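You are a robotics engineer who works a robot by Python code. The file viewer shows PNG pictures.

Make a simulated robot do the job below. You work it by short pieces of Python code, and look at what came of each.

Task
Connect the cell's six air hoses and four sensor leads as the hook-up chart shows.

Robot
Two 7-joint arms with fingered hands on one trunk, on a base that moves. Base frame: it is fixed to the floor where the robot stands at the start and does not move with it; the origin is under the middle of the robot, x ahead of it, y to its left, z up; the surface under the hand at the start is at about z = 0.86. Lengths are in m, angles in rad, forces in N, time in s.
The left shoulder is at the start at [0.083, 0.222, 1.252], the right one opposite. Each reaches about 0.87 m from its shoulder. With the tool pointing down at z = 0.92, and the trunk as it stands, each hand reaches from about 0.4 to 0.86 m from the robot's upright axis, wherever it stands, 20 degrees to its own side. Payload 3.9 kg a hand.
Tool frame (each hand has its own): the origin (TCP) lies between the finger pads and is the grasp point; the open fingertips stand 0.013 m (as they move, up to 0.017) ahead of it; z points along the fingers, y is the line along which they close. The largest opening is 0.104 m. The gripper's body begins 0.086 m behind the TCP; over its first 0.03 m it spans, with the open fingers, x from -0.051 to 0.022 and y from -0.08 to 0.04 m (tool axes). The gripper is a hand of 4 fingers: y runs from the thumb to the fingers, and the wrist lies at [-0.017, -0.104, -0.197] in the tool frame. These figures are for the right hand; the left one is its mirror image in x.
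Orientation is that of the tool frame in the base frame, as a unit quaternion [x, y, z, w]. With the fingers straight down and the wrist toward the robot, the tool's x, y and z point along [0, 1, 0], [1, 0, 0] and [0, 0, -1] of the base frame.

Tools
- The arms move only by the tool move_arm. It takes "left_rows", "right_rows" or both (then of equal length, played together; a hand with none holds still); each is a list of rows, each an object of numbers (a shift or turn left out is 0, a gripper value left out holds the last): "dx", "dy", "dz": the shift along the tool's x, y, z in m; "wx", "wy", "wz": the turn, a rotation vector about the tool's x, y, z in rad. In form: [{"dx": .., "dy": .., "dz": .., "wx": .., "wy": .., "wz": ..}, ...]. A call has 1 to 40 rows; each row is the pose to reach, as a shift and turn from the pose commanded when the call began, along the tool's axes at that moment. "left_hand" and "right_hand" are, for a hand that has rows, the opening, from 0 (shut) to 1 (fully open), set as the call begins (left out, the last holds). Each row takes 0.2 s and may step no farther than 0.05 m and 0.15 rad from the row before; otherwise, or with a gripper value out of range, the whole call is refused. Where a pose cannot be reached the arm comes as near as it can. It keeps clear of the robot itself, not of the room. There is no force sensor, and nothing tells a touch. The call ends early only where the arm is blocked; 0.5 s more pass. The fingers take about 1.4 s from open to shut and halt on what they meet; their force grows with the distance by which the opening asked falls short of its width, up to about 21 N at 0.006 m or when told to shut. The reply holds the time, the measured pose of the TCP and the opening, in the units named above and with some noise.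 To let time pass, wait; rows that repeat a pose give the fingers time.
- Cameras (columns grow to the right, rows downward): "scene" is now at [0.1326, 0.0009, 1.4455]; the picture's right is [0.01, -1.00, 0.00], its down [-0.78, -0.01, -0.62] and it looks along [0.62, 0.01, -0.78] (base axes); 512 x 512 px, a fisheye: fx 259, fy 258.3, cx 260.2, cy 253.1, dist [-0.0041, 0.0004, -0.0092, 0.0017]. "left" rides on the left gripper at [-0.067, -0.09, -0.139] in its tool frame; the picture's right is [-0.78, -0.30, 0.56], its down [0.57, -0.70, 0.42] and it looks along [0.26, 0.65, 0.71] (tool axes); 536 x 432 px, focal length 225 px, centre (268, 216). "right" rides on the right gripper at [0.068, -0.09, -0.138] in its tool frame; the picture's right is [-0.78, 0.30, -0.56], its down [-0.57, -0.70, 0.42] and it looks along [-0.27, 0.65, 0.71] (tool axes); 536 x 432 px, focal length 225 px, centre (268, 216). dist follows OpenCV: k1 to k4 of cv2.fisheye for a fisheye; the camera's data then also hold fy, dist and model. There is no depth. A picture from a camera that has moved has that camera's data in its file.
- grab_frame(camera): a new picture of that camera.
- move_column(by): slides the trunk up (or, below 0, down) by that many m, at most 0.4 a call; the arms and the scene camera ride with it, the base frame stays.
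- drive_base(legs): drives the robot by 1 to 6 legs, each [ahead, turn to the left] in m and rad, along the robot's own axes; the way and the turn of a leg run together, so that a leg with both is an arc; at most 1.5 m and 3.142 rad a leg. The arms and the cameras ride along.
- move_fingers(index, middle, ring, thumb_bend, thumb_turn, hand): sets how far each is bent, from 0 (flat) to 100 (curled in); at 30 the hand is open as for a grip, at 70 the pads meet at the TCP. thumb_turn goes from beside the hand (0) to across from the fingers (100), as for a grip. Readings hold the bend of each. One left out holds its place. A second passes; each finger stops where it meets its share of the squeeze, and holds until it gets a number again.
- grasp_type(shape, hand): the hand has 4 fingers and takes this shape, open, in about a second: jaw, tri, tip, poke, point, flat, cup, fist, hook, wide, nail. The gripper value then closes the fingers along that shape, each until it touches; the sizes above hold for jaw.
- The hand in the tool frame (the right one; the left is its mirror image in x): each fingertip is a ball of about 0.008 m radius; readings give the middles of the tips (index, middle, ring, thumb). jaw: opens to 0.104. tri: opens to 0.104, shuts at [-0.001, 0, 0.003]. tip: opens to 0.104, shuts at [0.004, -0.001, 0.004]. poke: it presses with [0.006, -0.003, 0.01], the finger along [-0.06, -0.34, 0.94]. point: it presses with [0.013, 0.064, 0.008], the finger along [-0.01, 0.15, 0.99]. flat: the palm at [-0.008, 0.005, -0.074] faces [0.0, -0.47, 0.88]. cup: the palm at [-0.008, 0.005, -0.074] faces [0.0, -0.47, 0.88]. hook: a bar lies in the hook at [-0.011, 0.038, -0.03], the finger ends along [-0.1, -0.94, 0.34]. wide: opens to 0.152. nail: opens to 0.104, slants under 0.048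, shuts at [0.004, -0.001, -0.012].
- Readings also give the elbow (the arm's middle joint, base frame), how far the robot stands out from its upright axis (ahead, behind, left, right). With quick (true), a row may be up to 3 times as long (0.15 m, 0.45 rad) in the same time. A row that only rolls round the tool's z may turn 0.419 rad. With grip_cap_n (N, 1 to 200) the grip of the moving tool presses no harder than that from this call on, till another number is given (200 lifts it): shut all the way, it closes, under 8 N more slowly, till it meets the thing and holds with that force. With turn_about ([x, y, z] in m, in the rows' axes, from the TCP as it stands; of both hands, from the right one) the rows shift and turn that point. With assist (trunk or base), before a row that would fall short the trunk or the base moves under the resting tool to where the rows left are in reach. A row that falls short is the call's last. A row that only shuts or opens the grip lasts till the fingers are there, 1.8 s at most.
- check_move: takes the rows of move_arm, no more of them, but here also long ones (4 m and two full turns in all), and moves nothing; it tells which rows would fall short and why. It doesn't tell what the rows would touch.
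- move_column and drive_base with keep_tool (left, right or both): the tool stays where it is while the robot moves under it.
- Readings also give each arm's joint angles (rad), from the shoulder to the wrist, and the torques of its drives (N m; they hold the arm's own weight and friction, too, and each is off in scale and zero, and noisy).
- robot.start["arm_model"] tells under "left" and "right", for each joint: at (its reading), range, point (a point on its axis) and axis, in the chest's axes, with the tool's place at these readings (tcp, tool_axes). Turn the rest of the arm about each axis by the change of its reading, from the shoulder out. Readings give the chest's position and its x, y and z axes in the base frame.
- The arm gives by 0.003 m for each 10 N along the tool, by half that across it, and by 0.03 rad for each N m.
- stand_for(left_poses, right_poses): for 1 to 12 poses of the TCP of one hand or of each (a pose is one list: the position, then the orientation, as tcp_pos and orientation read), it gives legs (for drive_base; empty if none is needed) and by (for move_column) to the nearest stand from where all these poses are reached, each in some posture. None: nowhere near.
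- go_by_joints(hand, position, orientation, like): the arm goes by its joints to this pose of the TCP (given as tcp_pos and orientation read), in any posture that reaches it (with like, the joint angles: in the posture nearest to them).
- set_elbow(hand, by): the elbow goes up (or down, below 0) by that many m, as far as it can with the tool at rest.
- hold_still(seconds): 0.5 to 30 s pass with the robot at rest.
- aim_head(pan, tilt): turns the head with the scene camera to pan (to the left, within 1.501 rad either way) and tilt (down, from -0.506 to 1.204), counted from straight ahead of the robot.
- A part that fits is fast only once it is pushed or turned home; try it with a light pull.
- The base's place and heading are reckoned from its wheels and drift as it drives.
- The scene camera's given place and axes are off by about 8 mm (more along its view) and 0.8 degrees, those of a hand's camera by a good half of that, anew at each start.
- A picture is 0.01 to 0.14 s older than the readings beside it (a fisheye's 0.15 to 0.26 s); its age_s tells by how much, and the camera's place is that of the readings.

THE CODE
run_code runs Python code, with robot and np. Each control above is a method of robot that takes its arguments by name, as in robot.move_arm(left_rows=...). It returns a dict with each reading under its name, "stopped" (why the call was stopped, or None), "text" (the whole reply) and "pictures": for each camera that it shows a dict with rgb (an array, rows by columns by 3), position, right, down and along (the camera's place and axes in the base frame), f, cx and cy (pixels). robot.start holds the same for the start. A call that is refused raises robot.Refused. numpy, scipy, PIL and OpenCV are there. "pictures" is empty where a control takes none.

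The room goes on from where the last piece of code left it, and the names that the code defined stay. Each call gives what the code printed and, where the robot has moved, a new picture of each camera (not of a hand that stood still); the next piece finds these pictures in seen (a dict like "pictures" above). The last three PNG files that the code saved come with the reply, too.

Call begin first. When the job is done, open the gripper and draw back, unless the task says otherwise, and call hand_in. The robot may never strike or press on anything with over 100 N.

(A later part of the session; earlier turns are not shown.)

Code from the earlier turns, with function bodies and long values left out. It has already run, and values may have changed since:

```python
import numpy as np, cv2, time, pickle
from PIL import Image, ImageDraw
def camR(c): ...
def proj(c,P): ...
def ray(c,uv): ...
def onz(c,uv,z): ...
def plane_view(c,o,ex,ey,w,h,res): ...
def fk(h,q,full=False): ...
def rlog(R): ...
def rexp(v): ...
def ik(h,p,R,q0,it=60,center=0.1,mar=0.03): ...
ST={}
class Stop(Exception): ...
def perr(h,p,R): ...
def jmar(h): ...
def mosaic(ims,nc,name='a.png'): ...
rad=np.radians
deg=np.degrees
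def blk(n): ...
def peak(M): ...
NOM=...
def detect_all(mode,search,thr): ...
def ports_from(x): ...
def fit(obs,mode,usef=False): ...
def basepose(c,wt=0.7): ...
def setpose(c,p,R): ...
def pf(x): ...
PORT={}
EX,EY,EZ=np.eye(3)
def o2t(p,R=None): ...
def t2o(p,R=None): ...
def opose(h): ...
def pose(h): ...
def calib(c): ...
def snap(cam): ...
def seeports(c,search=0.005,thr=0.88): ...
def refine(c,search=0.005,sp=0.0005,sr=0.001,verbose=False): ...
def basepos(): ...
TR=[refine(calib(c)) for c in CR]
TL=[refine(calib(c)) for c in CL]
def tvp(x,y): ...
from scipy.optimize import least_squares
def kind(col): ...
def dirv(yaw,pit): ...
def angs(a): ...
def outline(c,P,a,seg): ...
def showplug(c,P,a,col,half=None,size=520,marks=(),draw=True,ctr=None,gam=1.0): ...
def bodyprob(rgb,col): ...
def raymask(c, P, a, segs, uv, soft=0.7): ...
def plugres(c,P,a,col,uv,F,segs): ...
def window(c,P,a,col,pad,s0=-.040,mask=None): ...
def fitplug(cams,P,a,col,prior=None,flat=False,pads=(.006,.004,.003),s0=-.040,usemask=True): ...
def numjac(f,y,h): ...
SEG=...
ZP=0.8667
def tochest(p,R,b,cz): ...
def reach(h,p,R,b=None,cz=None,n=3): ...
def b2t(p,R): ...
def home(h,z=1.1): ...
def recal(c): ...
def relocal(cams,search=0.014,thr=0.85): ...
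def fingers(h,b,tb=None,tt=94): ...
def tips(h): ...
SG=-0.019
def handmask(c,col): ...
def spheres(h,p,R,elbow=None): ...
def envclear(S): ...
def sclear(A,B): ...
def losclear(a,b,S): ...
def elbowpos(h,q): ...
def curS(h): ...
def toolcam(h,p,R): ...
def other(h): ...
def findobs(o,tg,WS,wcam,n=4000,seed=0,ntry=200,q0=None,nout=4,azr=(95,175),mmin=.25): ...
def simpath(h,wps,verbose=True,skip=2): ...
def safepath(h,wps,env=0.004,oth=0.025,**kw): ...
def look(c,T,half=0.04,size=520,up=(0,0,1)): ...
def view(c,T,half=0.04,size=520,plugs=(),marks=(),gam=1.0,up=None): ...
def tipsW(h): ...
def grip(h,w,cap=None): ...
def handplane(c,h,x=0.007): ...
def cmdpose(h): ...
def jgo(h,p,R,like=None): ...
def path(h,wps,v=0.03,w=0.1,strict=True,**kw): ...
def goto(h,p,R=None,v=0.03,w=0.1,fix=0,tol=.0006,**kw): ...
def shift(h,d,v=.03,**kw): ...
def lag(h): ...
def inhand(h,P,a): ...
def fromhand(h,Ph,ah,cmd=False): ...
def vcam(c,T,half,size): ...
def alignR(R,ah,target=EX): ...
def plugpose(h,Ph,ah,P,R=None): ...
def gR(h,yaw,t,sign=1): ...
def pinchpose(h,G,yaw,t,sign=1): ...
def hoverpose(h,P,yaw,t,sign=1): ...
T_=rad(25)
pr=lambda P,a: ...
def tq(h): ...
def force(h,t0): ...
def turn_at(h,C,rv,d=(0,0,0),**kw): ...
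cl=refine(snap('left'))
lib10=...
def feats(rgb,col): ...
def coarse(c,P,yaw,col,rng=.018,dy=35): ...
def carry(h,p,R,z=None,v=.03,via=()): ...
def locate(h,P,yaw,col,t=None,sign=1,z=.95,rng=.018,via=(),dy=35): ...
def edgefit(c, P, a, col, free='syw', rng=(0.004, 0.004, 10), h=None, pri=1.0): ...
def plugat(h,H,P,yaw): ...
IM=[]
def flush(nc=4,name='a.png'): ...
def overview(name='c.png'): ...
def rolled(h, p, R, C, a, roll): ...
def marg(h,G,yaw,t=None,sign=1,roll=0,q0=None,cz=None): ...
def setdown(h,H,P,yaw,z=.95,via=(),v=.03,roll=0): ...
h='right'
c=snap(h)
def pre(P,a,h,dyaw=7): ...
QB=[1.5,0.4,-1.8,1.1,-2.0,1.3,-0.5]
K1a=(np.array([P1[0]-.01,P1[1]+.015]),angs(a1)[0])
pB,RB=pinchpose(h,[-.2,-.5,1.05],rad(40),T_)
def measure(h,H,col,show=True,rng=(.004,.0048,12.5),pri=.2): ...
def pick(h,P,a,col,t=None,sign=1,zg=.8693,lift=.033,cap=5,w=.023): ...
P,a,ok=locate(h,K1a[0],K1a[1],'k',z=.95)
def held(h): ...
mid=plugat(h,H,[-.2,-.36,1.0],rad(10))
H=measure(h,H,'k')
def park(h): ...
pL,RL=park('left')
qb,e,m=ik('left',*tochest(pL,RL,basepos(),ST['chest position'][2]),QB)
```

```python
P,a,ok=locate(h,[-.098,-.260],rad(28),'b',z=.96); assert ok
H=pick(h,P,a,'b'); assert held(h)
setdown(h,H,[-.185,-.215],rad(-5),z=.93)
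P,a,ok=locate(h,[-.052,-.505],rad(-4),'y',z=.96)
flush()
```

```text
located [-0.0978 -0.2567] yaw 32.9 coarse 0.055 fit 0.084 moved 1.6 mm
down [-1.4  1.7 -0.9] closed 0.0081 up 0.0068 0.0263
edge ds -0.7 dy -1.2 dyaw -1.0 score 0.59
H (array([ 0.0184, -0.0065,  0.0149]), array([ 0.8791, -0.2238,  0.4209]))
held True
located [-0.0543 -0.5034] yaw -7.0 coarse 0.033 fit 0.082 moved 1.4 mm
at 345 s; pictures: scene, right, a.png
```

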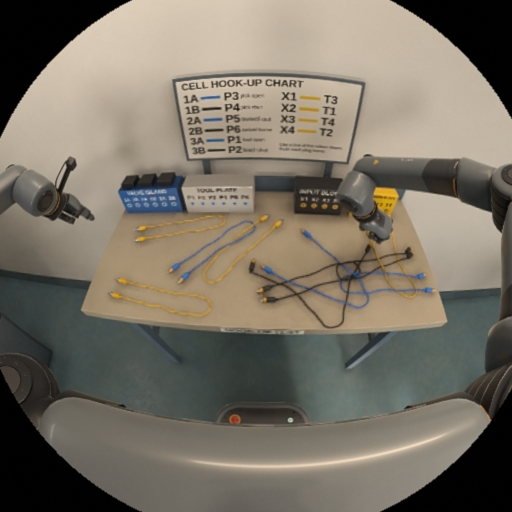

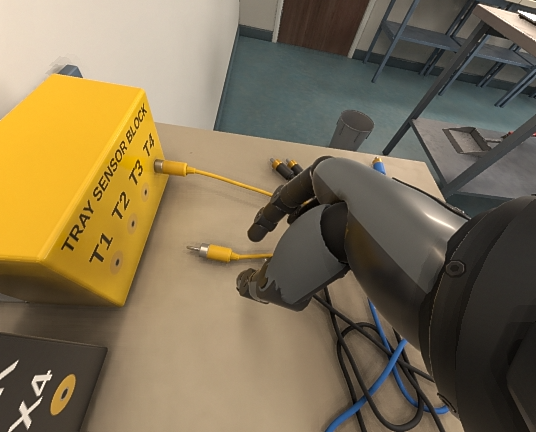

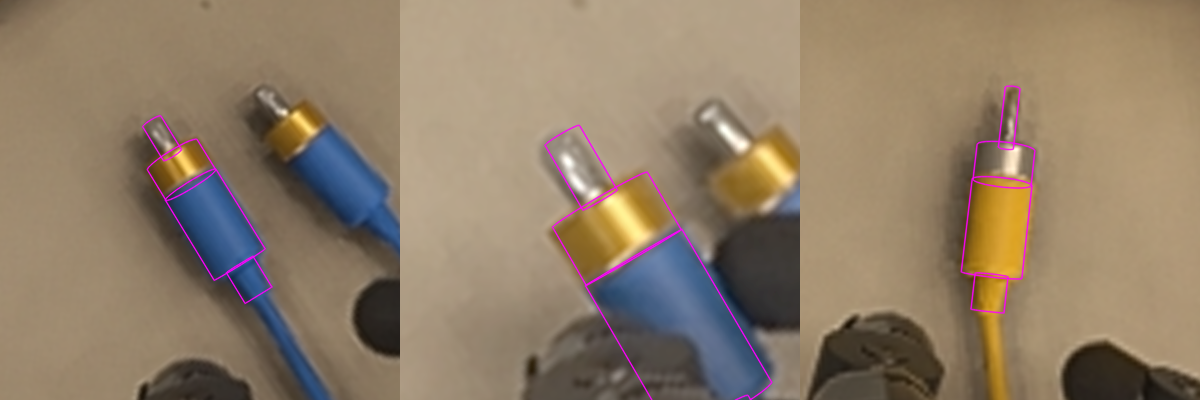

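```python
exec(lib10.split('def edgefit')[1].split('def pick(')[0].join(['def edgefit','']).replace('rb=.0067','rb=.0069'))
PC={'right':np.array([.003,-.001,.0045]),'left':np.array([-.003,-.001,.0045])}; SKEW=rad(17)
for k in SEG: SEG[k][1]=(-.008,0,.0069,'collar'); SEG[k][2]=(-.029,-.008,.0069,'body')
def pinlen(col): return SEG[kind(col)][0][1]
def inspose(h,H,n,gap,roll=0):
    P=PORT[n]-[gap,0,0]; p,R=plugat(h,H,P,0)
    # set the roll so that the pinch line is level, plus the asked roll
    s=1 if h=='right' else -1; y=R@np.array([np.sin(SKEW)*s,np.cos(SKEW),0]); cur=np.arcsin(-y[2])
    return rolled(h,p,R,P,EX,roll-cur)
def camplug(h,H,c):
    # plug pose by the (port-refined) camera pose
    c0=toolcam(h,np.zeros(3),np.eye(3)); R=camR(c)@camR(c0).T; p=c['position']-R@c0['position']
    return p+R@H[0],R@H[1],p,R
def measure(h,H,col,show=True,rng=(.004,.0048,12.5),pri=.2,marks=(),ref=False):
    c=snap(h)
    if ref: c=refine(c,verbose=True)
    P1,a1,p,R=camplug(h,H,c); P2,a2=edgefit(c,P1,a1,col,rng=rng,pri=pri)
    if show: IM.append(view(c,P2,.026,400,[(P2,a2,col)],marks,gam=.75))
    global LASTP; LASTP=(P2,a2,c)
    return R.T@(P2-p),R.T@a2
def lineup(h,H,n,col,roll=0,z=.94,via=()):
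    L=pinlen(col)
    carry(h,*inspose(h,H,n,L+.055,roll),z=z,via=via); assert held(h)
    H=measure(h,H,col,rng=(.003,.0032,7.5),ref=True); bias=LASTP[0]-fromhand(h,*H)[0]
    goto(h,*inspose(h,H,n,L+.025,roll),v=.012)
    for gap in (L+.012,L+.005):
        P1=fromhand(h,*H)[0]; P0=fromhand(h,*H,cmd=True)[0]; e=P0-P1
        p,R=inspose(h,H,n,gap,roll); goto(h,p+e*[0,.7,.7]-bias*[0,.4,.4],R,v=.005)
    H=measure(h,H,col,rng=(.002,.0024,5),pri=.5,marks=[PORT[n]])
    P2,a2,c=LASTP; print('tip-port mm',((P2+a2*L-PORT[n])*1000).round(1),'angles',deg(angs(a2)).round(1),'bias',(bias*1000).round(1),'jm',jmar(h).min())
    return H
H=pick(h,P,a,'y'); assert held(h)
H=lineup(h,H,'X3','y'); flush()
```

```text
down [-0.6  0.  -1.3] closed 0.0093 up 0.0093 0.0242
edge ds -0.1 dy 0.3 dyaw 8.0 score 0.59
H (array([ 0.0165, -0.0082,  0.0158]), array([ 0.8176, -0.3949,  0.419 ]))
refine right ['X1', 'X2', 'X3', 'X4'] [ 0.  -0.4 -0.1  0.   0.  -0.9] res 0.10
edge ds 0.5 dy 0.2 dyaw -2.3 score 0.59
edge ds -0.1 dy 0.1 dyaw 3.4 score 0.53
tip-port mm [-5.3  2.4  1. ] angles [3.4 0.1] bias [ 0.1 -0.1  0. ] jm 0.56
at 357 s; pictures: scene, right, a.png
```

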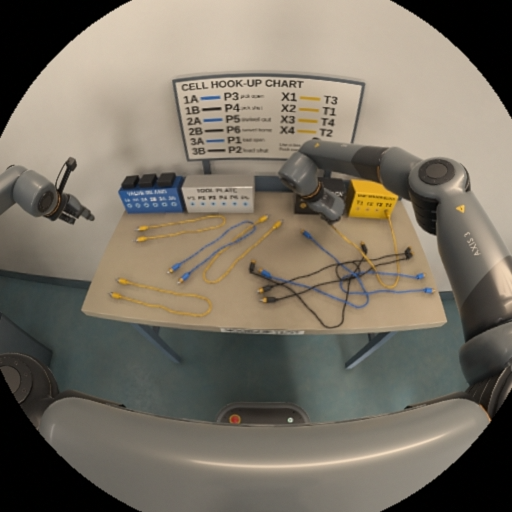

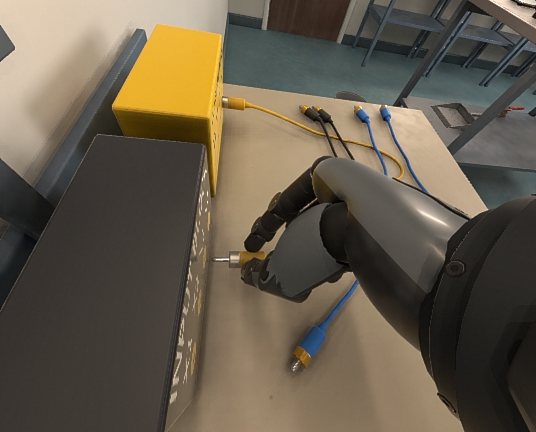

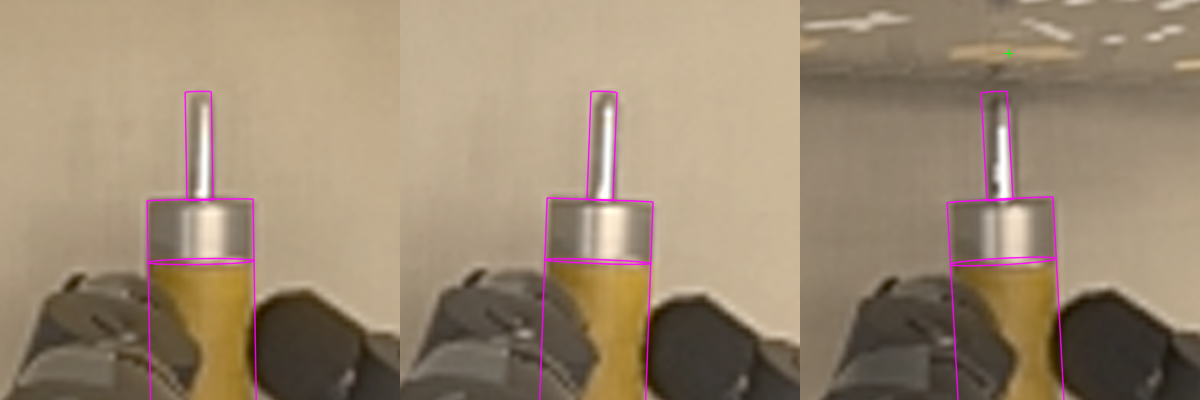

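```python
def tiperr(h,H,n,col):
    P,a=fromhand(h,*H); return P+a*pinlen(col)-PORT[n]
def start(h,H,n,col,corr=(0,0),depth=.0045):
    shift(h,[.002,corr[0],corr[1]],v=.002); print('tip',(tiperr(h,H,n,col)*1000).round(1),end=' ')
    t0=tq(h)
    shift(h,[depth-tiperr(h,H,n,col)[0],0,0],v=.0025); print('in',(tiperr(h,H,n,col)*1000).round(1),'lag',lag(h),'F',force(h,t0))
    c=snap(h); P1,a1,_,_=camplug(h,H,c); IM.append(view(c,PORT[n]-[.012,0,0],.026,400,[(P1,a1,col)],[PORT[n]],gam=.75))
    P2,a2=edgefit(c,P1,a1,col,rng=(.006,.0024,5),pri=.1); print('gap mm %.1f  slip %.1f'%(-P2[0]*1000,(P1-P2)[0]*1000))
    return -P2[0]
gap=start(h,H,'X3','y',(-.0018,-.0007)); flush()
```

```text
tip [-2.5  0.3  0.7] in [ 5.3  0.4 -0.1] lag [-1.4 -0.4  0. ] F [ 0.2 -0.5 -0.1]
edge ds -4.3 dy 6.2 dyaw -4.9 score 0.30
gap mm 13.8  slip 4.7
at 361 s; pictures: scene, right, a.png
```

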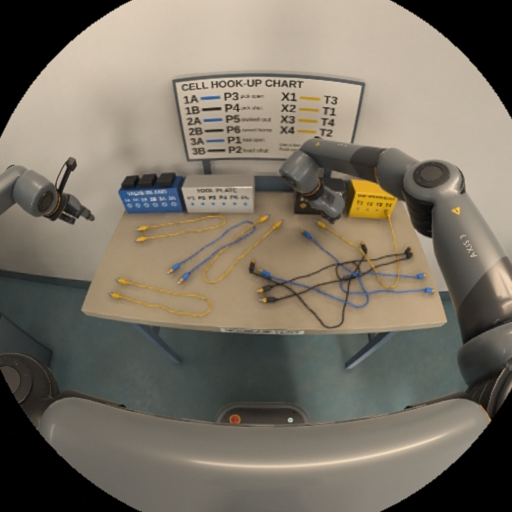

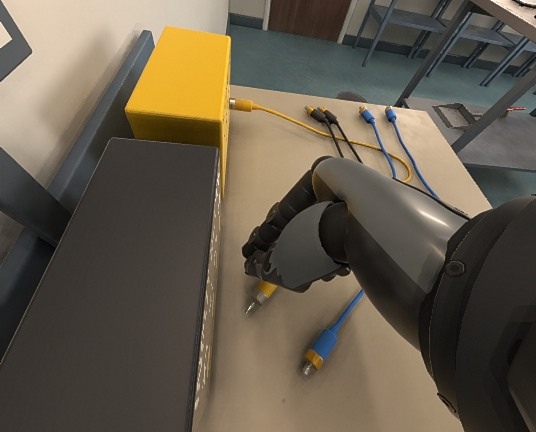

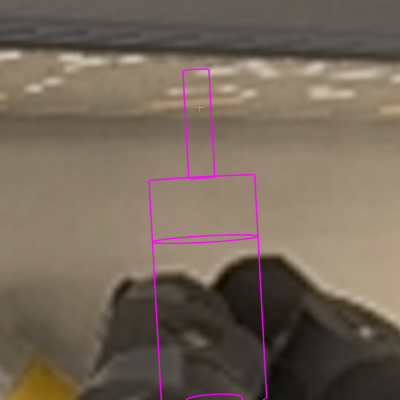

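```python
grip(h,.026); shift(h,[-.05,0,.04])
def workS(h,n,backs=(.02,.09)):
    S=[]
    for b in backs:
        p,R=pinchpose(h,PORT[n]-[b,0,0],0,T_); q=ik(h,*tochest(p,R,basepos(),ST['chest position'][2]),QB)[0]; S.append(spheres(h,p,R,elbowpos(h,q)))
    return np.vstack(S)
def findobs(o,n_,n=30000,seed=0,ntry=400,q0=None,nout=6,azr=(100,150),mmin=.25,dr=(.2,.38),elr=(3,25)):
    h=other(o); WS=workS(h,n_); tg=np.array([PORT[n_],PORT[n_]-[.075,0,0]])
    rg=np.random.default_rng(seed); s=1 if o=='left' else -1; C=[]; T=PORT[n_]-[.025,0,0]
    c0=toolcam(o,np.zeros(3),np.eye(3))
    for i in range(n):
        az=s*rad(rg.uniform(*azr)); el=rad(rg.uniform(*elr)); d=rg.uniform(*dr); v=-dirv(az,el); cp=T-d*v
        u=rg.uniform(60,480); vv=rg.uniform(50,390)
        if not (u>330 or vv<125): continue
        r=ray(c0,(u if o=='left' else 536-u,vv)); ax=np.cross(r,v); R=rexp(v*rg.uniform(-np.pi,np.pi))@rexp(ax/np.linalg.norm(ax)*np.arccos(r@v))
        if (R@[0,.6,.8])[0]<-.1: continue
        p=cp-R@c0['position']; S=spheres(o,p,R)
        if envclear(S).min()<.03 or sclear(S,WS)<.035: continue
        if S[:,2].__sub__(S[:,3]).min()<.915: continue
        c=toolcam(o,p,R); uv=proj(c,tg); uu=uv[:,0] if o=='left' else 536-uv[:,0]
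        if uu.max()>505 or uu.min()<30 or uv[:,1].min()<25 or uv[:,1].max()>405 or not np.all((uu>310)|(uv[:,1]<140)): continue
        mag=np.linalg.norm(proj(c,T+[0,0,.001])[0]-proj(c,T)[0])
        C.append((mag*np.cos(el)**2,p,R,d,deg(az),deg(el),u,vv,mag))
    C.sort(key=lambda a:-a[0]); out=[]
    for cc in C[:ntry]:
        p,R=cc[1:3]
        q,e,m=ik(o,*tochest(p,R,basepos(),ST['chest position'][2]),[1.0,.3,-1.25,1.0,.3,.9,0] if q0 is None else q0)
        if e>1e-3 or m<mmin: continue
        S=spheres(o,p,R,elbowpos(o,q))
        if envclear(S).min()<.03 or sclear(S,WS)<.035: continue
        out.append((p,R,q,m)+cc[3:])
        if len(out)>=nout: break
    print(len(C),'candidates')
    for oo in out: print(oo[0],oo[0]+oo[1]@NOM[o][0],oo[2].round(2),np.round(oo[3:],2))
    return out
O=findobs('left','X3',n=60000)
```

```text
287 candidates
[ 0.0038 -0.1192  1.0786] [-0.093  -0.0035  0.9847] [ 0.87  0.7  -1.02  1.08  0.23  0.86 -0.17] [  1.04   0.38 100.77  13.21 471.07  96.61   1.18]
[-0.0529 -0.1449  1.0659] [-0.1148 -0.0166  0.9598] [ 0.8   0.71 -1.04  1.15  0.16  1.02 -0.31] [  0.99   0.36 104.6    9.67 468.29 155.71   1.13]
[-0.0049 -0.13    1.0848] [-0.1172 -0.0186  1.004 ] [ 0.82  0.77 -0.98  1.29  0.22  0.62 -0.14] [  1.17   0.37 105.06  16.46 470.75 103.16   1.15]
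[-0.0289 -0.142   1.0306] [-0.1396 -0.0232  0.9585] [ 0.89  0.6  -1.16  0.9   0.35  1.08  0.36] [  0.86   0.36 108.51   9.37 463.73 252.14   1.06]
[-0.0667 -0.1147  1.019 ] [-0.2344 -0.0831  0.9698] [ 0.22  0.38 -0.49  1.78  0.2  -0.07 -0.37] [  0.74   0.36 126.85  11.46 464.81 120.88   1.05]
[-0.0091 -0.2053  1.0235] [-0.1547 -0.1037  1.0171] [ 0.9   0.53 -1.15  1.06  0.65  0.65  0.83] [  0.93   0.31 116.35  21.87 426.37 359.86   1.15]
at 365 s; pictures: scene, right
```

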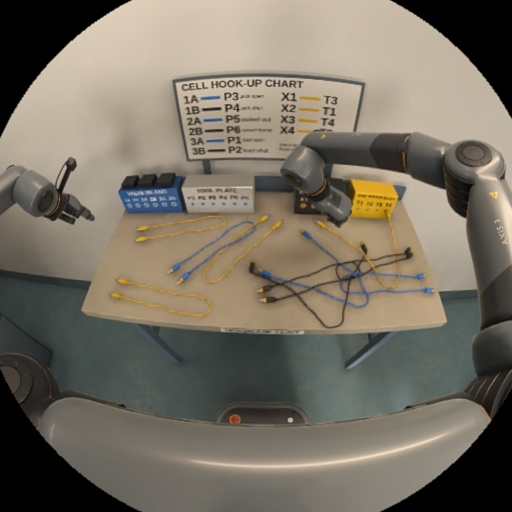

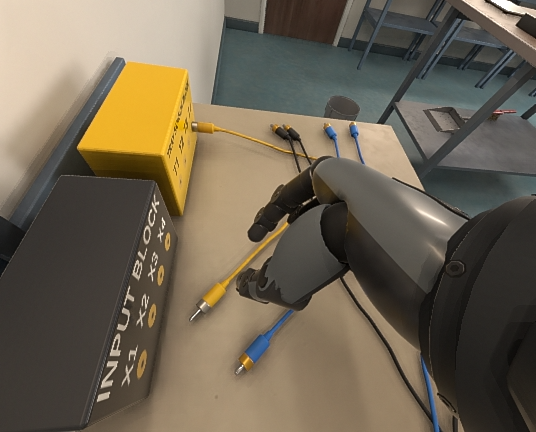

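```python
OB=(O[3][0]-PORT['X3'],O[3][1]); QO=O[3][2]
def obspose(o,n,back=0):
    d,R=OB[0]+[0,back,0],OB[1]
    if o=='right': M=np.diag([1,-1,1.]); d=M@d; R=M@R@np.diag([-1,1,1.])
    return PORT[n]+d,R
po,Ro=obspose('left','X3')
wps=[(po+[-.12,.2,.08],Ro),(po+[-.02,.03,.02],Ro),(po,Ro)]
safepath('left',wps,env=.025); print(ST['left_joint angles'])
c=snap(h); Pg=onz(c,(203,304),ZP); Pt=onz(c,(192,320),ZP); print(Pg,deg(angs(Pt-Pg)))
P,a,ok=locate(h,Pg,angs(Pt-Pg)[0],'y',z=.94)
cl=refine(snap('left'),verbose=True); IM.append(view(cl,P,.045,400,[(P,a,'y')],[PORT['X3']])); flush()
```

```text
sim left: env 0.045 other 0.086 jmar 0.03 err 1.1427 [-1.12  2.54  0.6   0.15 -2.24  1.98  2.97]
left hand would fall short: row 2, 3, 4, 5, 6, 7, 8 (row 2: joint 3, 5 at its end (1 is at the shoulder); short by 0.017 m and 0.175 rad; another posture of the arm reaches the last pose; with assist the robot looks for a place from which the rows are in reach)
Traceback (most recent call last):
  File "code67", line 8, in <module>
    safepath('left',wps,env=.025); print(ST['left_joint angles'])
    ~~~~~~~~^^^^^^^^^^^^^^^^^^^^^
  File "code30", line 11, in safepath
    simpath(h,wps); print(t); raise Stop('path refused')
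                              ^^^^^^^^^^^^^^^^^^^^^^^^^^
Stop: path refused
at 365 s; pictures: scene
```

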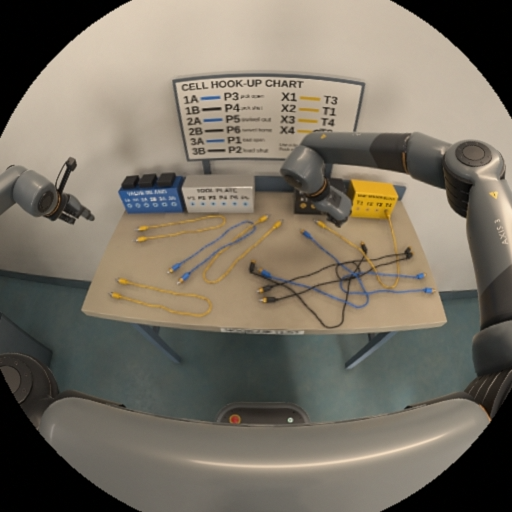

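```python
def qpose(h,q):
    p,R=fk(h,q); b=basepos(); B=rexp([0,0,b[2]]); return B@p+[b[0],b[1],ST['chest position'][2]],B@R
def jmove(h,p,R,qs,env=.04,oth=.04):
    q,e,m=ik(h,*tochest(p,R,basepos(),ST['chest position'][2]),qs,center=.03); assert e<1e-3,('no ik',e)
    q0=np.array(ST[h+'_joint angles']); OS=curS(other(h)); mc=mo=1
    for k in np.linspace(0,1,25):
        qq=q0+(q-q0)*k; S=spheres(h,*qpose(h,qq),elbowpos(h,qq)); mc=min(mc,envclear(S).min()); mo=min(mo,sclear(S,OS))
    if mc<env or mo<oth: print('jmove',h,'env %.3f other %.3f'%(mc,mo),q.round(2)); raise Stop('jmove refused')
    jgo(h,p,R,like=q); 
    if np.abs(np.array(ST[h+'_joint angles'])-q).max()>.8: print('posture differs',q.round(2),ST[h+'_joint angles'])
def obshub(o):
    p,R=obspose(o,'X1' if o=='left' else 'P6'); s=1 if o=='left' else -1
    return np.array([-.13,-.195+s*.25,1.13]),R
def to_obs(o,n,back=0):
    po,Ro=obspose(o,n,back)
    if np.linalg.norm(rlog(cmdpose(o)[1].T@Ro))>.3: jmove(o,*obshub(o),QO)
    safepath(o,[(po+[-.02,0,.02],Ro),(po,Ro)],env=.02)
def to_park(o):
    if np.linalg.norm(rlog(cmdpose(o)[1].T@obshub(o)[1]))<.3:
        safepath(o,[(cmdpose(o)[0]+[-.03,0,.03],cmdpose(o)[1]),obshub(o)],env=.02); jmove(o,*park(o),[1.1,1.9,-1.3,1.85,-1.8,.87,-1.5])
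    else: carry(o,*park(o),z=1.0)
to_obs('left','X3'); print(ST['left_joint angles'])
c=snap(h); Pg=onz(c,(203,304),ZP); Pt=onz(c,(192,320),ZP); print(Pg,deg(angs(Pt-Pg)))
P,a,ok=locate(h,Pg,angs(Pt-Pg)[0],'y',z=.94)
cl=refine(snap('left'),verbose=True); IM.append(view(cl,P,.045,400,[(P,a,'y')],[PORT['X3']])); flush()
```

```text
Traceback (most recent call last):
  File "code68", line 22, in <module>
    to_obs('left','X3'); print(ST['left_joint angles'])
    ~~~~~~^^^^^^^^^^^^^
  File "code68", line 16, in to_obs
    if np.linalg.norm(rlog(cmdpose(o)[1].T@Ro))>.3: jmove(o,*obshub(o),QO)
                                                    ~~~~~^^^^^^^^^^^^^^^^^
  File "code68", line 9, in jmove
    jgo(h,p,R,like=q);
    ~~~^^^^^^^^^^^^^^
Refused: it found no way there; nothing moved
at 365 s; pictures: scene
```

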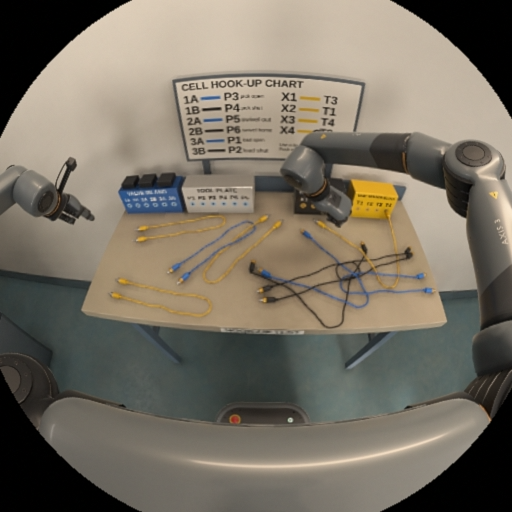

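```python
def jmove(h,p,R,qs,env=.04,oth=.04,n=10):
    q,e,m=ik(h,*tochest(p,R,basepos(),ST['chest position'][2]),qs,center=.03); assert e<1e-3,('no ik',e)
    q0=np.array(ST[h+'_joint angles'])
    wps=[qpose(h,q0+(q-q0)*k) for k in np.linspace(0,1,n+1)[1:-1]]+[(p,R)]
    safepath(h,wps,env=env,oth=oth,v=.04,w=.14)
    if np.abs(np.array(ST[h+'_joint angles'])-q).max()>.8: print('posture differs',q.round(2),ST[h+'_joint angles'])
q=ik('left',*tochest(*obshub('left'),basepos(),ST['chest position'][2]),QO,center=.03)[0]; q0=np.array(ST['left_joint angles']); print(q0,q)
for k in np.linspace(0,1,6): print(qpose('left',q0+(q-q0)*k)[0])
to_obs('left','X3'); print(ST['left_joint angles'])
c=snap(h); Pg=onz(c,(203,304),ZP); Pt=onz(c,(192,320),ZP); print(Pg,deg(angs(Pt-Pg)))
P,a,ok=locate(h,Pg,angs(Pt-Pg)[0],'y',z=.94)
cl=refine(snap('left'),verbose=True); IM.append(view(cl,P,.045,400,[(P,a,'y')],[PORT['X3']])); flush()
```

```text
[ 1.002  1.941 -1.175  1.836 -1.798  0.864 -1.504] [ 0.604   1.2542 -0.9111  1.4365  0.3679  1.1757  0.5257]
[-0.2042  0.2734  1.0519]
[-0.1887  0.1847  1.0366]
[-0.1751  0.1135  1.0432]
[-0.1625  0.0637  1.0644]
[-0.1483  0.0407  1.0962]
[-0.13   0.055  1.13 ]
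[0.941, 0.646, -1.288, 0.948, 0.497, 1.084, 0.293]
[-0.0377 -0.3426  0.8667] [58.854  0.   ]
located [-0.0355 -0.338 ] yaw 48.0 coarse 0.034 fit 0.090 moved 1.1 mm
refine left ['X1', 'X2', 'X3'] [-0.2 -0.1  0.1 -0.3  0.  -0.3] res 0.07
at 378 s; pictures: scene, right, left, a.png
```

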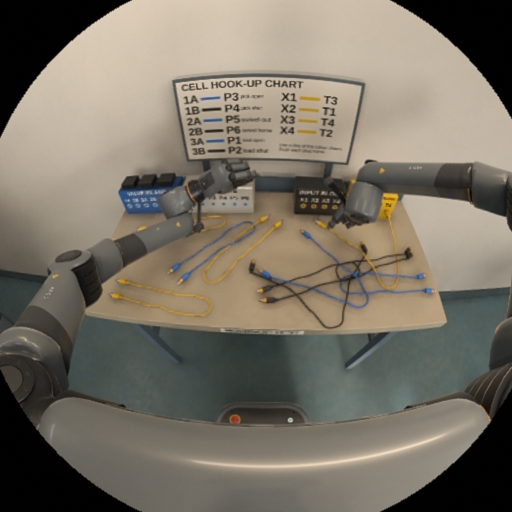

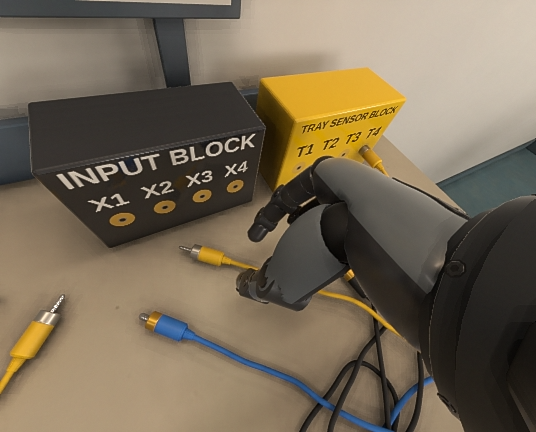

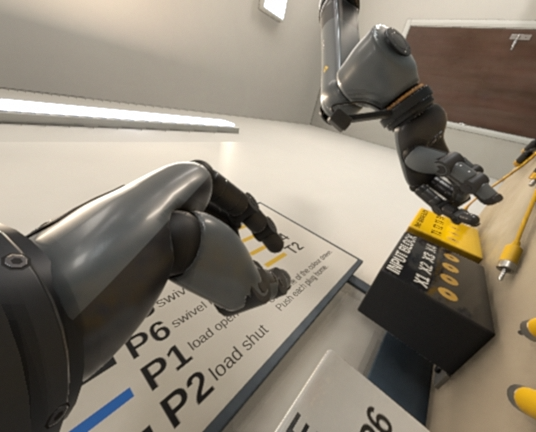

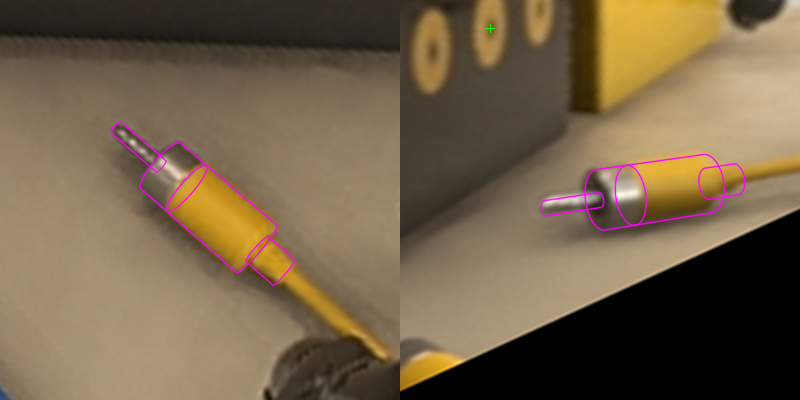

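```python
H=pick(h,P,a,'y'); assert held(h)
carry(h,*inspose(h,H,'X3',.014+.05),z=None,via=[(cmdpose(h)[0]+[-.03,0,.01],cmdpose(h)[1])])
H=measure(h,H,'y',rng=(.003,.0032,7.5),ref=True); P1,a1,cr=LASTP
cl=refine(snap('left'),verbose=True); IM.clear()
mosaic([view(cr,P1,.03,700,[(P1,a1,'y')],gam=.75),view(cl,P1,.03,700,[(P1,a1,'y')],gam=.75)],2)
```

```text
down [ 0.2  1.2 -1.3] closed 0.0084 up 0.005 0.0262
edge ds -0.2 dy 1.3 dyaw 7.4 score 0.43
H (array([ 0.0191, -0.0075,  0.014 ]), array([ 0.8206, -0.389 ,  0.4186]))
refine right ['X1', 'X2', 'X3', 'X4'] [ 0.  -0.9  0.1 -0.2 -0.1 -1.4] res 0.09
edge ds 0.0 dy 0.9 dyaw -1.8 score 0.57
refine left ['X1', 'X2', 'X3'] [-0.2 -0.2  0.5 -0.8 -0.2 -0.3] res 0.03
at 387 s; pictures: scene, right, a.png
```

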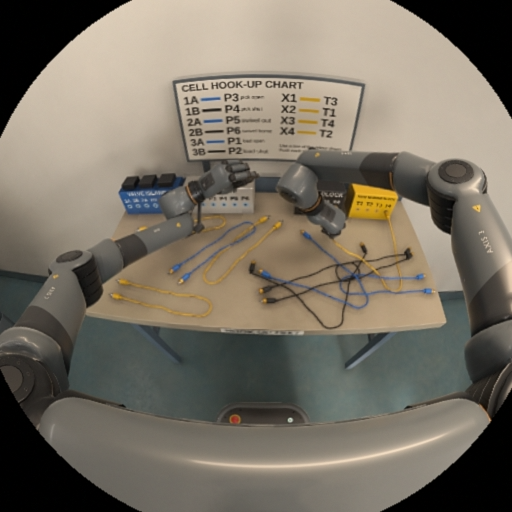

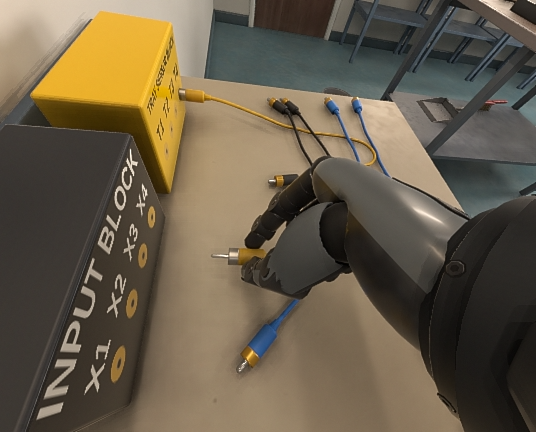

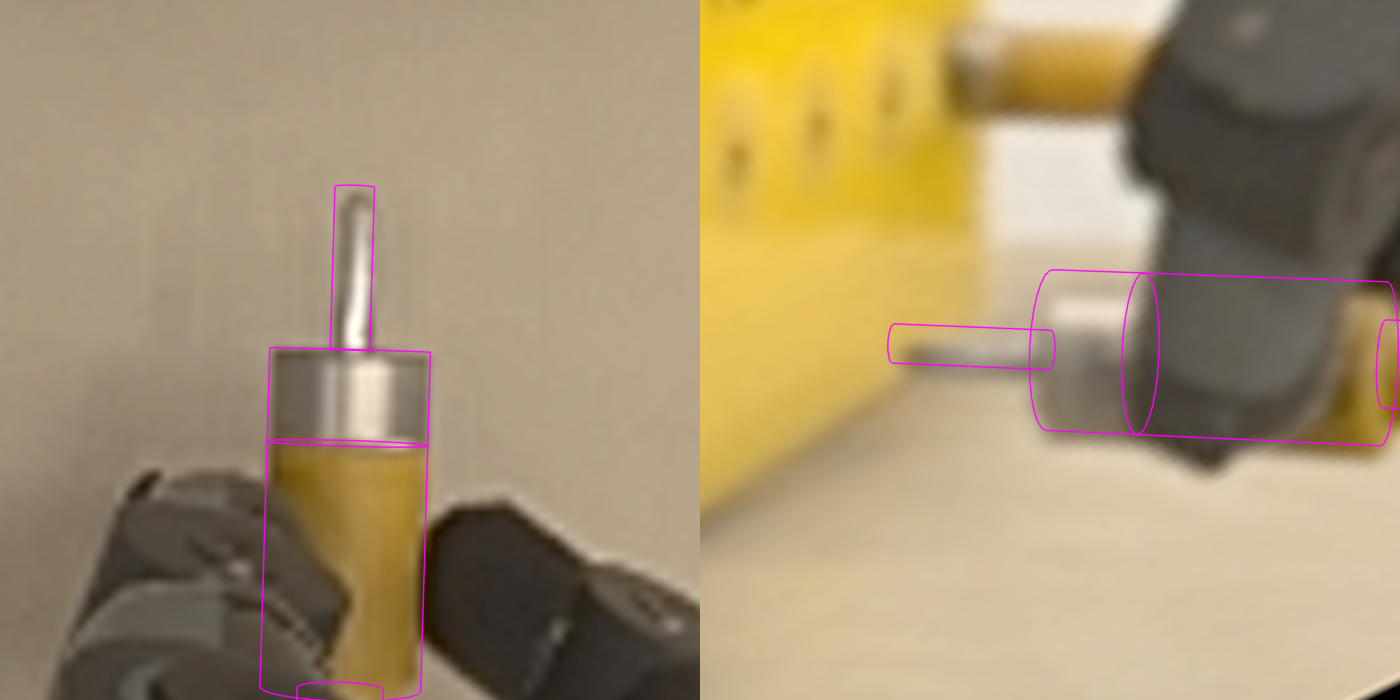

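```python
lib11='''
from scipy.optimize import minimize
def prepg(c,P):
    uv0=proj(c,P)[0]; x0,y0=np.maximum((uv0-55).astype(int),0); sub=c['rgb'][y0:y0+110,x0:x0+110].astype(np.float32)
    sub=cv2.GaussianBlur(np.sqrt(sub+8)*16,(0,0),.5)
    return x0,y0,cv2.Sobel(sub,cv2.CV_32F,1,0)/8,cv2.Sobel(sub,cv2.CV_32F,0,1)/8
def escore(c,G,Q,aa,col,own):
    x0,y0,gx,gy=G; sg=SEG[kind(col)]; Lp,rp=sg[0][1],sg[0][2]; rb=.0069
    v=c['position']-Q; n=np.cross(aa,v); n/=np.linalg.norm(n); u=np.cross(n,aa)
    if own:
        ss=np.linspace(-.012,-.001,8); sp=np.linspace(.002,Lp-.0025,6); t1=np.linspace(-1,1,7); t2=np.array([-1.1,-.8,-.55,.55,.8,1.1]); sf=1 if v@aa<0 else -1
        S=np.r_[ss,ss,sp,sp,-.008+0*t1,0*t2]; A=np.r_[rb+0*ss,-rb+0*ss,rp+0*sp,-rp+0*sp,rb*np.sin(t1),rb*np.sin(t2)]; B=np.r_[np.zeros(28),rb*np.cos(t1),sf*rb*np.cos(t2)]
        isn=np.arange(41)<28; w=np.r_[np.ones(16),.6*np.ones(12),np.ones(7),.7*np.ones(6)]; g0=35
    else:
        dn=-1 if n[2]>0 else 1
        st=np.linspace(-.007,-.001,5); sb=np.r_[np.linspace(-.009,-.001,6),-.027,-.025]; sp=np.linspace(.004,Lp-.002,6)
        S=np.r_[st,sb,sp,sp]; A=np.r_[-dn*rb+0*st,dn*rb+0*sb,rp+0*sp,-rp+0*sp]; B=0*S; isn=S>-1; w=np.ones(len(S)); g0=30
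    U=proj(c,np.vstack([Q+S[:,None]*aa+A[:,None]*n+B[:,None]*u,Q,Q+aa*.001,Q+n*.001]))
    d=U[-2]-U[-3]; d/=np.linalg.norm(d); e=U[-1]-U[-3]; e/=np.linalg.norm(e); U=U[:-3]
    N=np.where(isn[:,None],[-d[1],d[0]],[-e[1],e[0]])
    mx=(U[:,0]-x0).astype(np.float32)[None]; my=(U[:,1]-y0).astype(np.float32)[None]
    Gv=cv2.remap(gx,mx,my,cv2.INTER_CUBIC)[0]*N[:,:1]+cv2.remap(gy,mx,my,cv2.INTER_CUBIC)[0]*N[:,1:]
    return np.average(np.tanh(np.linalg.norm(Gv,axis=1)/g0),weights=w)
def stereo(c,co,P,a,col,zr=.004,pr=8,ppri=1.):
    G1,G2=prepg(c,P),prepg(co,P); r=P-c['position']; r=r-a*(r@a); r/=abs(r[2]); r=-r
    n0=np.cross(EZ,a); n0/=np.linalg.norm(n0); C=P+a*SG*.3
    def pp(x):
        aa=a+n0*x[2]+r*x[4]; aa/=np.linalg.norm(aa); return C+a*x[0]+n0*x[1]+r*x[3]-aa*SG*.3,aa
    def f(x):
        Q,aa=pp(x); return -escore(c,G1,Q,aa,col,True)-escore(co,G2,Q,aa,col,False)+.004*((x[3]/.002)**2+ppri*(x[4]/.06)**2+(x[2]/.06)**2)
    grid=[np.array([0,0,0,z,rad(p)]) for z in np.arange(-zr,zr+1e-6,.0005) for p in np.arange(-pr,pr+.1,2)]
    sc=[f(g) for g in grid]; S=np.array([.001,.001,.04,.001,.04]); best=None
    for i in np.argsort(sc)[:3]:
        x=grid[i]/S; o=minimize(lambda z:f(z*S),x,method='Nelder-Mead',options=dict(xatol=.03,fatol=1e-4,initial_simplex=np.vstack([x,x+.4*np.eye(5)])))
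        if best is None or o.fun<best.fun: best=o
    x=best.x*S; Q,aa=pp(x); print('stereo dz %.1f dpitch %.1f  scores %.2f %.2f'%(x[3]*1000,deg(x[4]),escore(c,G1,Q,aa,col,True),escore(co,G2,Q,aa,col,False)))
    return Q,aa
def measure2(h,H,col,rng=(.003,.0032,7.5),marks=(),size=400,half=.024,ref=True,**kw):
    c=snap(h); c=refine(c) if ref else c; co=refine(snap(other(h)),verbose=False)
    P1,a1,p,R=camplug(h,H,c); P2,a2=edgefit(c,P1,a1,col,rng=rng,pri=.3); P2,a2=stereo(c,co,P2,a2,col,**kw)
    for cc in (c,co): IM.append(view(cc,P2+[.002,0,0],half,size,[(P2,a2,col)],marks,gam=.75))
    global LASTP; LASTP=(P2,a2,c,co)
    return R.T@(P2-p),R.T@a2
'''
open('lib11.py','w').write(lib11); exec(lib11)
H=measure2(h,H,'y',size=700); print(H,deg(angs(LASTP[1]))); flush()
```

```text
edge ds -0.0 dy -0.0 dyaw 0.0 score 0.58
stereo dz -1.8 dpitch -0.5  scores 0.66 0.60
(array([ 0.0184, -0.0067,  0.0157]), array([ 0.8288, -0.3611,  0.4274])) [-1.661  -0.5671]
at 387 s; pictures: a.png
```

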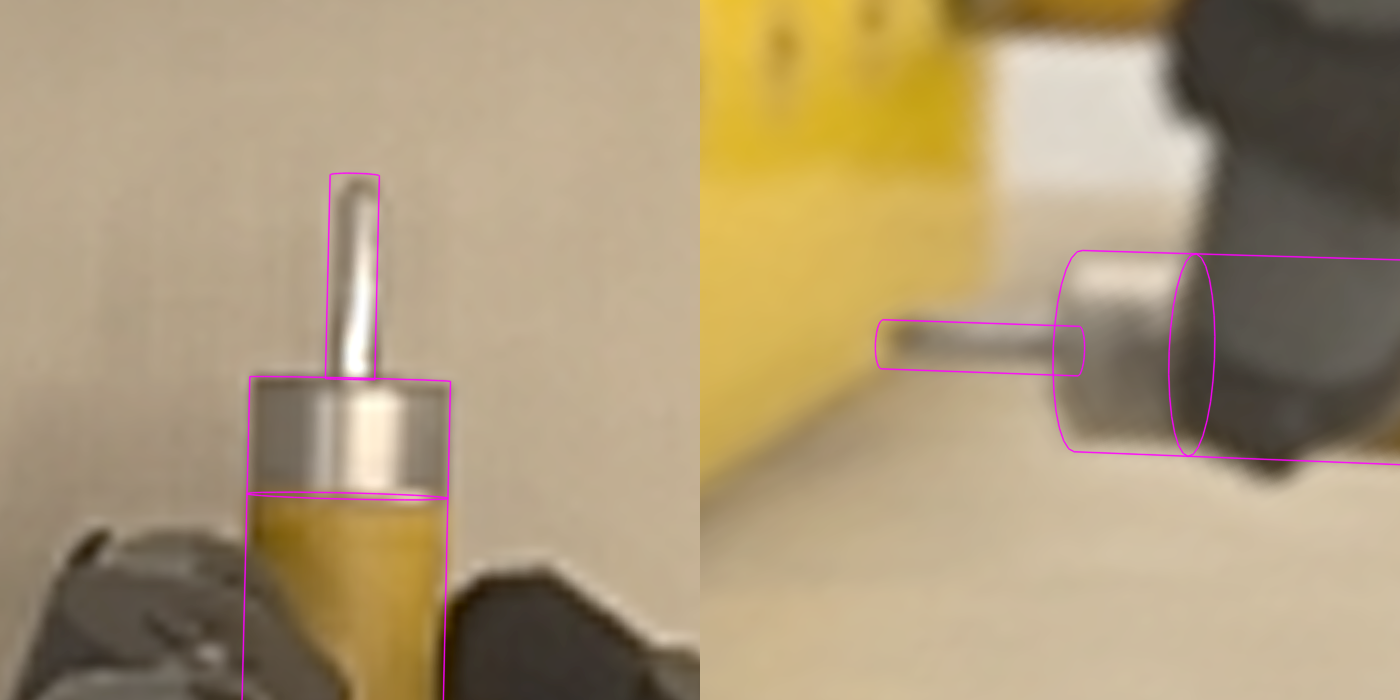

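```python
TEXSRC={'V':TL[1],'P':TL[4],'X':TR[0],'T':TR[9]}; BY={'V':(.315,.097),'P':(.078,-.137),'X':(-.271,-.418),'T':(-.451,-.598)}; TRES=.0004; ZT=.953
TEX={b:plane_view(TEXSRC[b],[0,BY[b][0],ZT],-EY,-EZ,int((BY[b][0]-BY[b][1])/TRES),102,TRES).astype(np.float32).mean(-1) for b in BY}
Image.fromarray(np.vstack([np.pad(TEX[b],((0,4),(0,560-TEX[b].shape[1]))) for b in TEX]).astype(np.uint8)).save('b.png')
def findtex(c,n):
    b=blk(n); y=PORT[n][1]; i0=max(int((BY[b][0]-(y+.035))/TRES),6); i1=min(int((BY[b][0]-(y-.035))/TRES),TEX[b].shape[1]-6)
    P0=np.array([0,BY[b][0]-(i0+i1-1)/2*TRES,ZT-50.5*TRES])
    if c['position'][0]>-.008: return None
    uv=proj(c,P0)[0]; J=np.array([proj(c,P0+EY*.001)[0]-uv,proj(c,P0+EZ*.001)[0]-uv]).T*1000*TRES
    Ji=np.linalg.inv(J); Cv=Ji@Ji.T*.5**2; k=np.arange(-25,26); U,V=np.meshgrid(k,k); D=np.stack([U,V],-1)
    K=np.exp(-.5*np.einsum('...i,ij,...j',D,np.linalg.inv(Cv+.3*np.eye(2)),D)); T=cv2.filter2D(TEX[b],-1,(K/K.sum()).astype(np.float32),borderType=cv2.BORDER_REPLICATE)[:,i0:i1]
    s=18; I=plane_view(c,[0,BY[b][0]-(i0-s)*TRES,ZT+s*TRES],-EY,-EZ,i1-i0+2*s,102+2*s,TRES).astype(np.float32).mean(-1)
    hp=lambda A:A-cv2.GaussianBlur(A,(0,0),sigmaX=12,sigmaY=.1)
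    M=cv2.matchTemplate(hp(I),hp(T),cv2.TM_CCOEFF_NORMED); M=cv2.resize(M,None,fx=4,fy=4,interpolation=cv2.INTER_CUBIC)
    j,i=np.unravel_index(np.argmax(M),M.shape); Q=P0-EY*((i+.5)/4-.5-s)*TRES-EZ*((j+.5)/4-.5-s)*TRES
    return P0,proj(c,Q)[0],M[j,i]
def refine2(c,n,verbose=True):
    o=[(PORT[m],uv,.1) for m,uv,_,_ in seeports(c)]
    t=findtex(c,n) if len(o)<2 else None
    if t and t[2]>.55: o.append((t[0],t[1],.2))
    if not o: print('no refs',t and round(float(t[2]),2)); return c
    p,R=c['position'],camR(c)
    def res(x):
        d=setpose(c,p+x[:3],rexp(x[3:])@R)
        return np.r_[np.concatenate([(proj(d,P)[0]-uv)/s for P,uv,s in o]),x[:3]/.0005,x[3:]/.001]
    s=least_squares(res,np.zeros(6),x_scale=0.001)
    if verbose: print('ref',len(o),t and round(float(t[2]),2),(s.x*1000).round(1),end=' | ')
    return setpose(c,p+s.x[:3],rexp(s.x[3:])@R)
c=refine(snap(h)); t=findtex(c,'X3'); print('check',t[2],proj(c,t[0])[0]-t[1])
def measure2(h,H,col,n,rng=(.003,.0032,7.5),size=400,half=.024,show=True,**kw):
    c=refine2(snap(h),n); co=refine(snap(other(h)))
    P1,a1,p,R=camplug(h,H,c); P2,a2=edgefit(c,P1,a1,col,rng=rng,pri=.3); P2,a2=stereo(c,co,P2,a2,col,**kw)
    if show:
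        for cc in (c,co): IM.append(view(cc,P2+[.004,0,0],half,size,[(P2,a2,col)],[PORT[n]],gam=.75))
    global LASTP; LASTP=(P2,a2,c,co)
    e=P2+a2*pinlen(col)-PORT[n]; print('   tip-port mm',(e*1000).round(1),'angles',deg(angs(a2)).round(1),'lag',lag(h))
    return (R.T@(P2-p),R.T@a2),e
goto(h,*inspose(h,H,'X3',.014+.018),v=.008)
H,e=measure2(h,H,'y','X3',zr=.002,pr=4,size=400)
shift(h,[-.009-e[0],-e[1],-e[2]],v=.003)
H,e=measure2(h,H,'y','X3',zr=.001,pr=2,size=400)
shift(h,[-.004-e[0],-.8*e[1],-.8*e[2]],v=.002)
H,e=measure2(h,H,'y','X3',zr=.001,pr=2,size=400); flush(2)
```

```text
check 0.9007807 [ 0.1282 -0.3204]
ref 2 None [ 0.5 -0.2 -0.  -0.2 -0.3  0.1] | edge ds 0.0 dy 0.1 dyaw 0.4 score 0.58
stereo dz 0.3 dpitch 1.2  scores 0.64 0.64
   tip-port mm [-18.1   1.5   0.4] angles [1.2 1. ] lag [ 1.1 -0.4  0.4]
no refs 0.52
edge ds 0.1 dy 0.3 dyaw -0.9 score 0.58
stereo dz -0.7 dpitch -3.0  scores 0.65 0.59
   tip-port mm [-8.7 -0.7 -1.3] angles [-0.3 -2. ] lag [-0.6 -0.5  0.2]
ref 1 0.63 [ 0.2  0.1 -0.   0.1 -0.1  0.1] | edge ds 0.0 dy -0.1 dyaw 1.2 score 0.58
stereo dz -0.9 dpitch 2.8  scores 0.63 0.64
   tip-port mm [-4.1 -0.4  0.5] angles [0.7 0.9] lag [-0.1 -0.4 -1. ]
at 391 s; pictures: scene, right, b.png, a.png
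```

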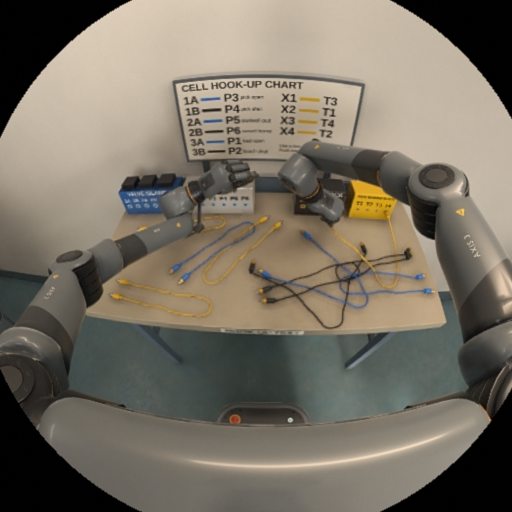

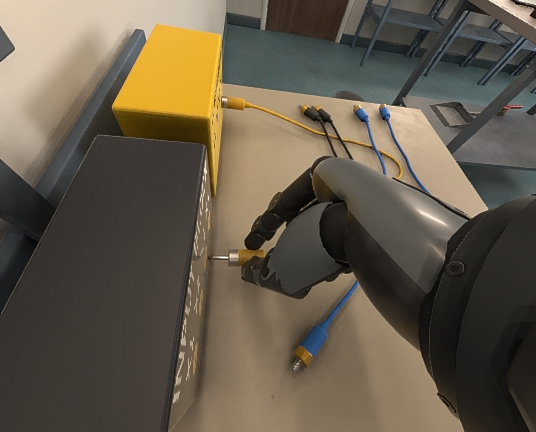

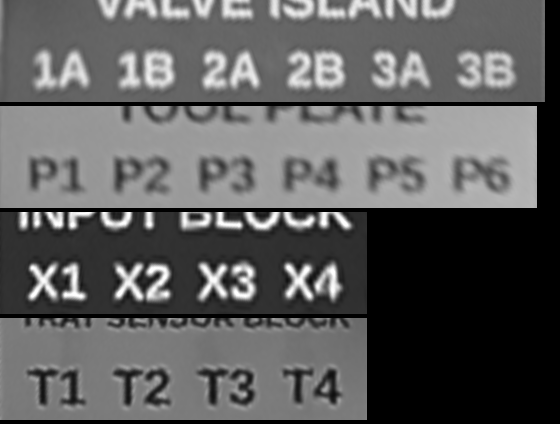

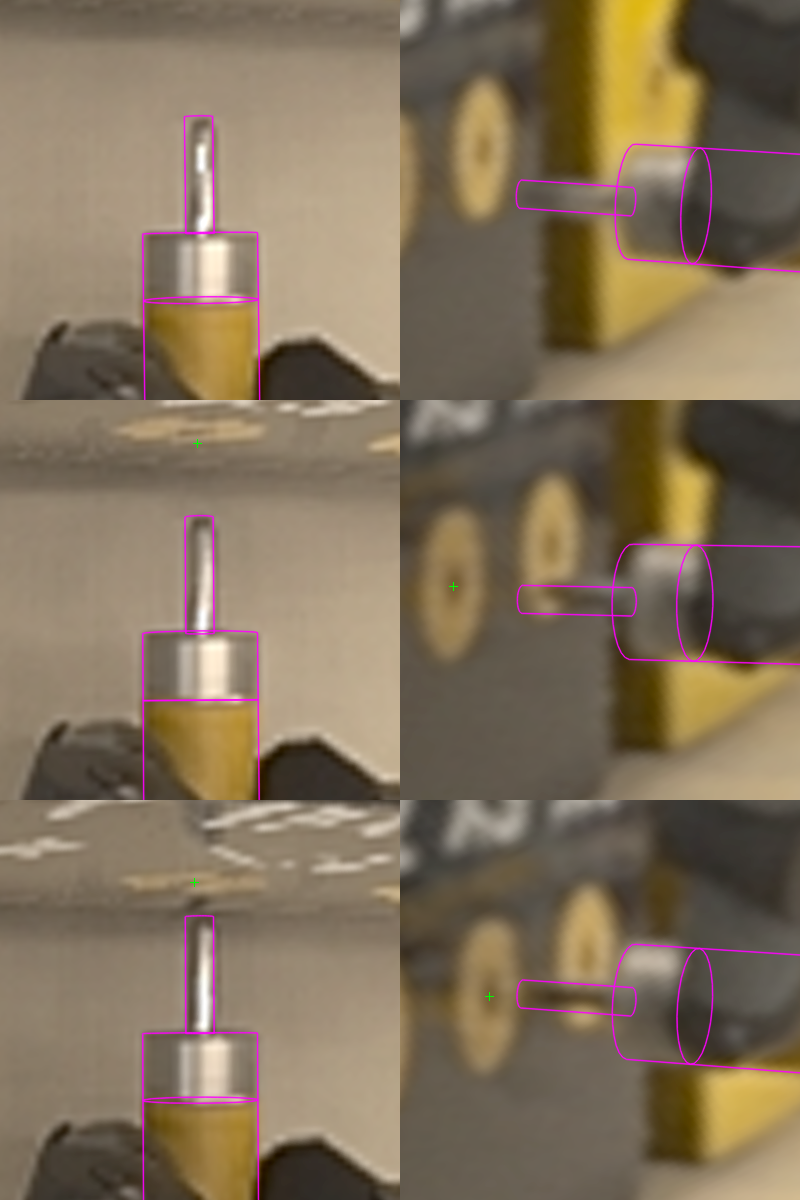

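```python
def slip(h,c0,c1,H):
    # shift of the collar in the hand camera, along and across the plug (m)
    tc=toolcam(h,np.zeros(3),np.eye(3)); P,a=H; v=tc['position']-P; n=np.cross(a,v); n/=np.linalg.norm(n); res=.0002
    def pv(c,m): return plane_view(dict(tc,rgb=c['rgb']),P+a*(.003+m*res)+n*(.006+m*res),-n,-a,61+2*m,71+2*m,res).astype(np.float32)
    M=cv2.matchTemplate(pv(c1,30),pv(c0,0),cv2.TM_CCOEFF_NORMED); i,j,sc=peak(M)
    return (j-30)*res,(i-30)*res,sc
def start(h,H,n,col,e,maxdepth=.006):
    c0=snap(h); x0=fromhand(h,*H)[0][0]; d=e[0]; t0=tq(h); first=True
    while True:
        shift(h,[-e[0]+.001 if first else .0017,0,0],v=.002); first=False
        c=snap(h); s=slip(h,c0,c,H); d=e[0]+fromhand(h,*H)[0][0]-x0-s[0]
        print('depth %.1f slip %.1f %.1f (%.2f)'%(d*1000,s[0]*1000,s[1]*1000,s[2]),'lag',lag(h),'F',force(h,t0))
        if s[0]>.0011 or abs(s[1])>.0016 or s[2]<.5 or d>maxdepth or lag(h)[0]>3.5: break
    co=refine(snap(other(h)))
    for cc in (c,co): IM.append(view(cc,PORT[n]-[.012,0,0],.026,400,[],[PORT[n]],gam=.75))
    return d
d=start(h,H,'X3','y',e); flush()
```

```text
depth 0.8 slip -0.1 -0.3 (0.99) lag [ 0.1 -0.1 -0.8] F [ 0.2 -0.3 -0.6]
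depth 2.3 slip -0.1 -0.3 (0.99) lag [ 0.4 -0.1 -0.2] F [ 0.3  0.  -0.5]
depth -1.8 slip 5.3 0.3 (0.37) lag [ 0.7 -1.5  0.6] F [ 0.4 -0.6 -0.8]
at 393 s; pictures: scene, right, a.png
```

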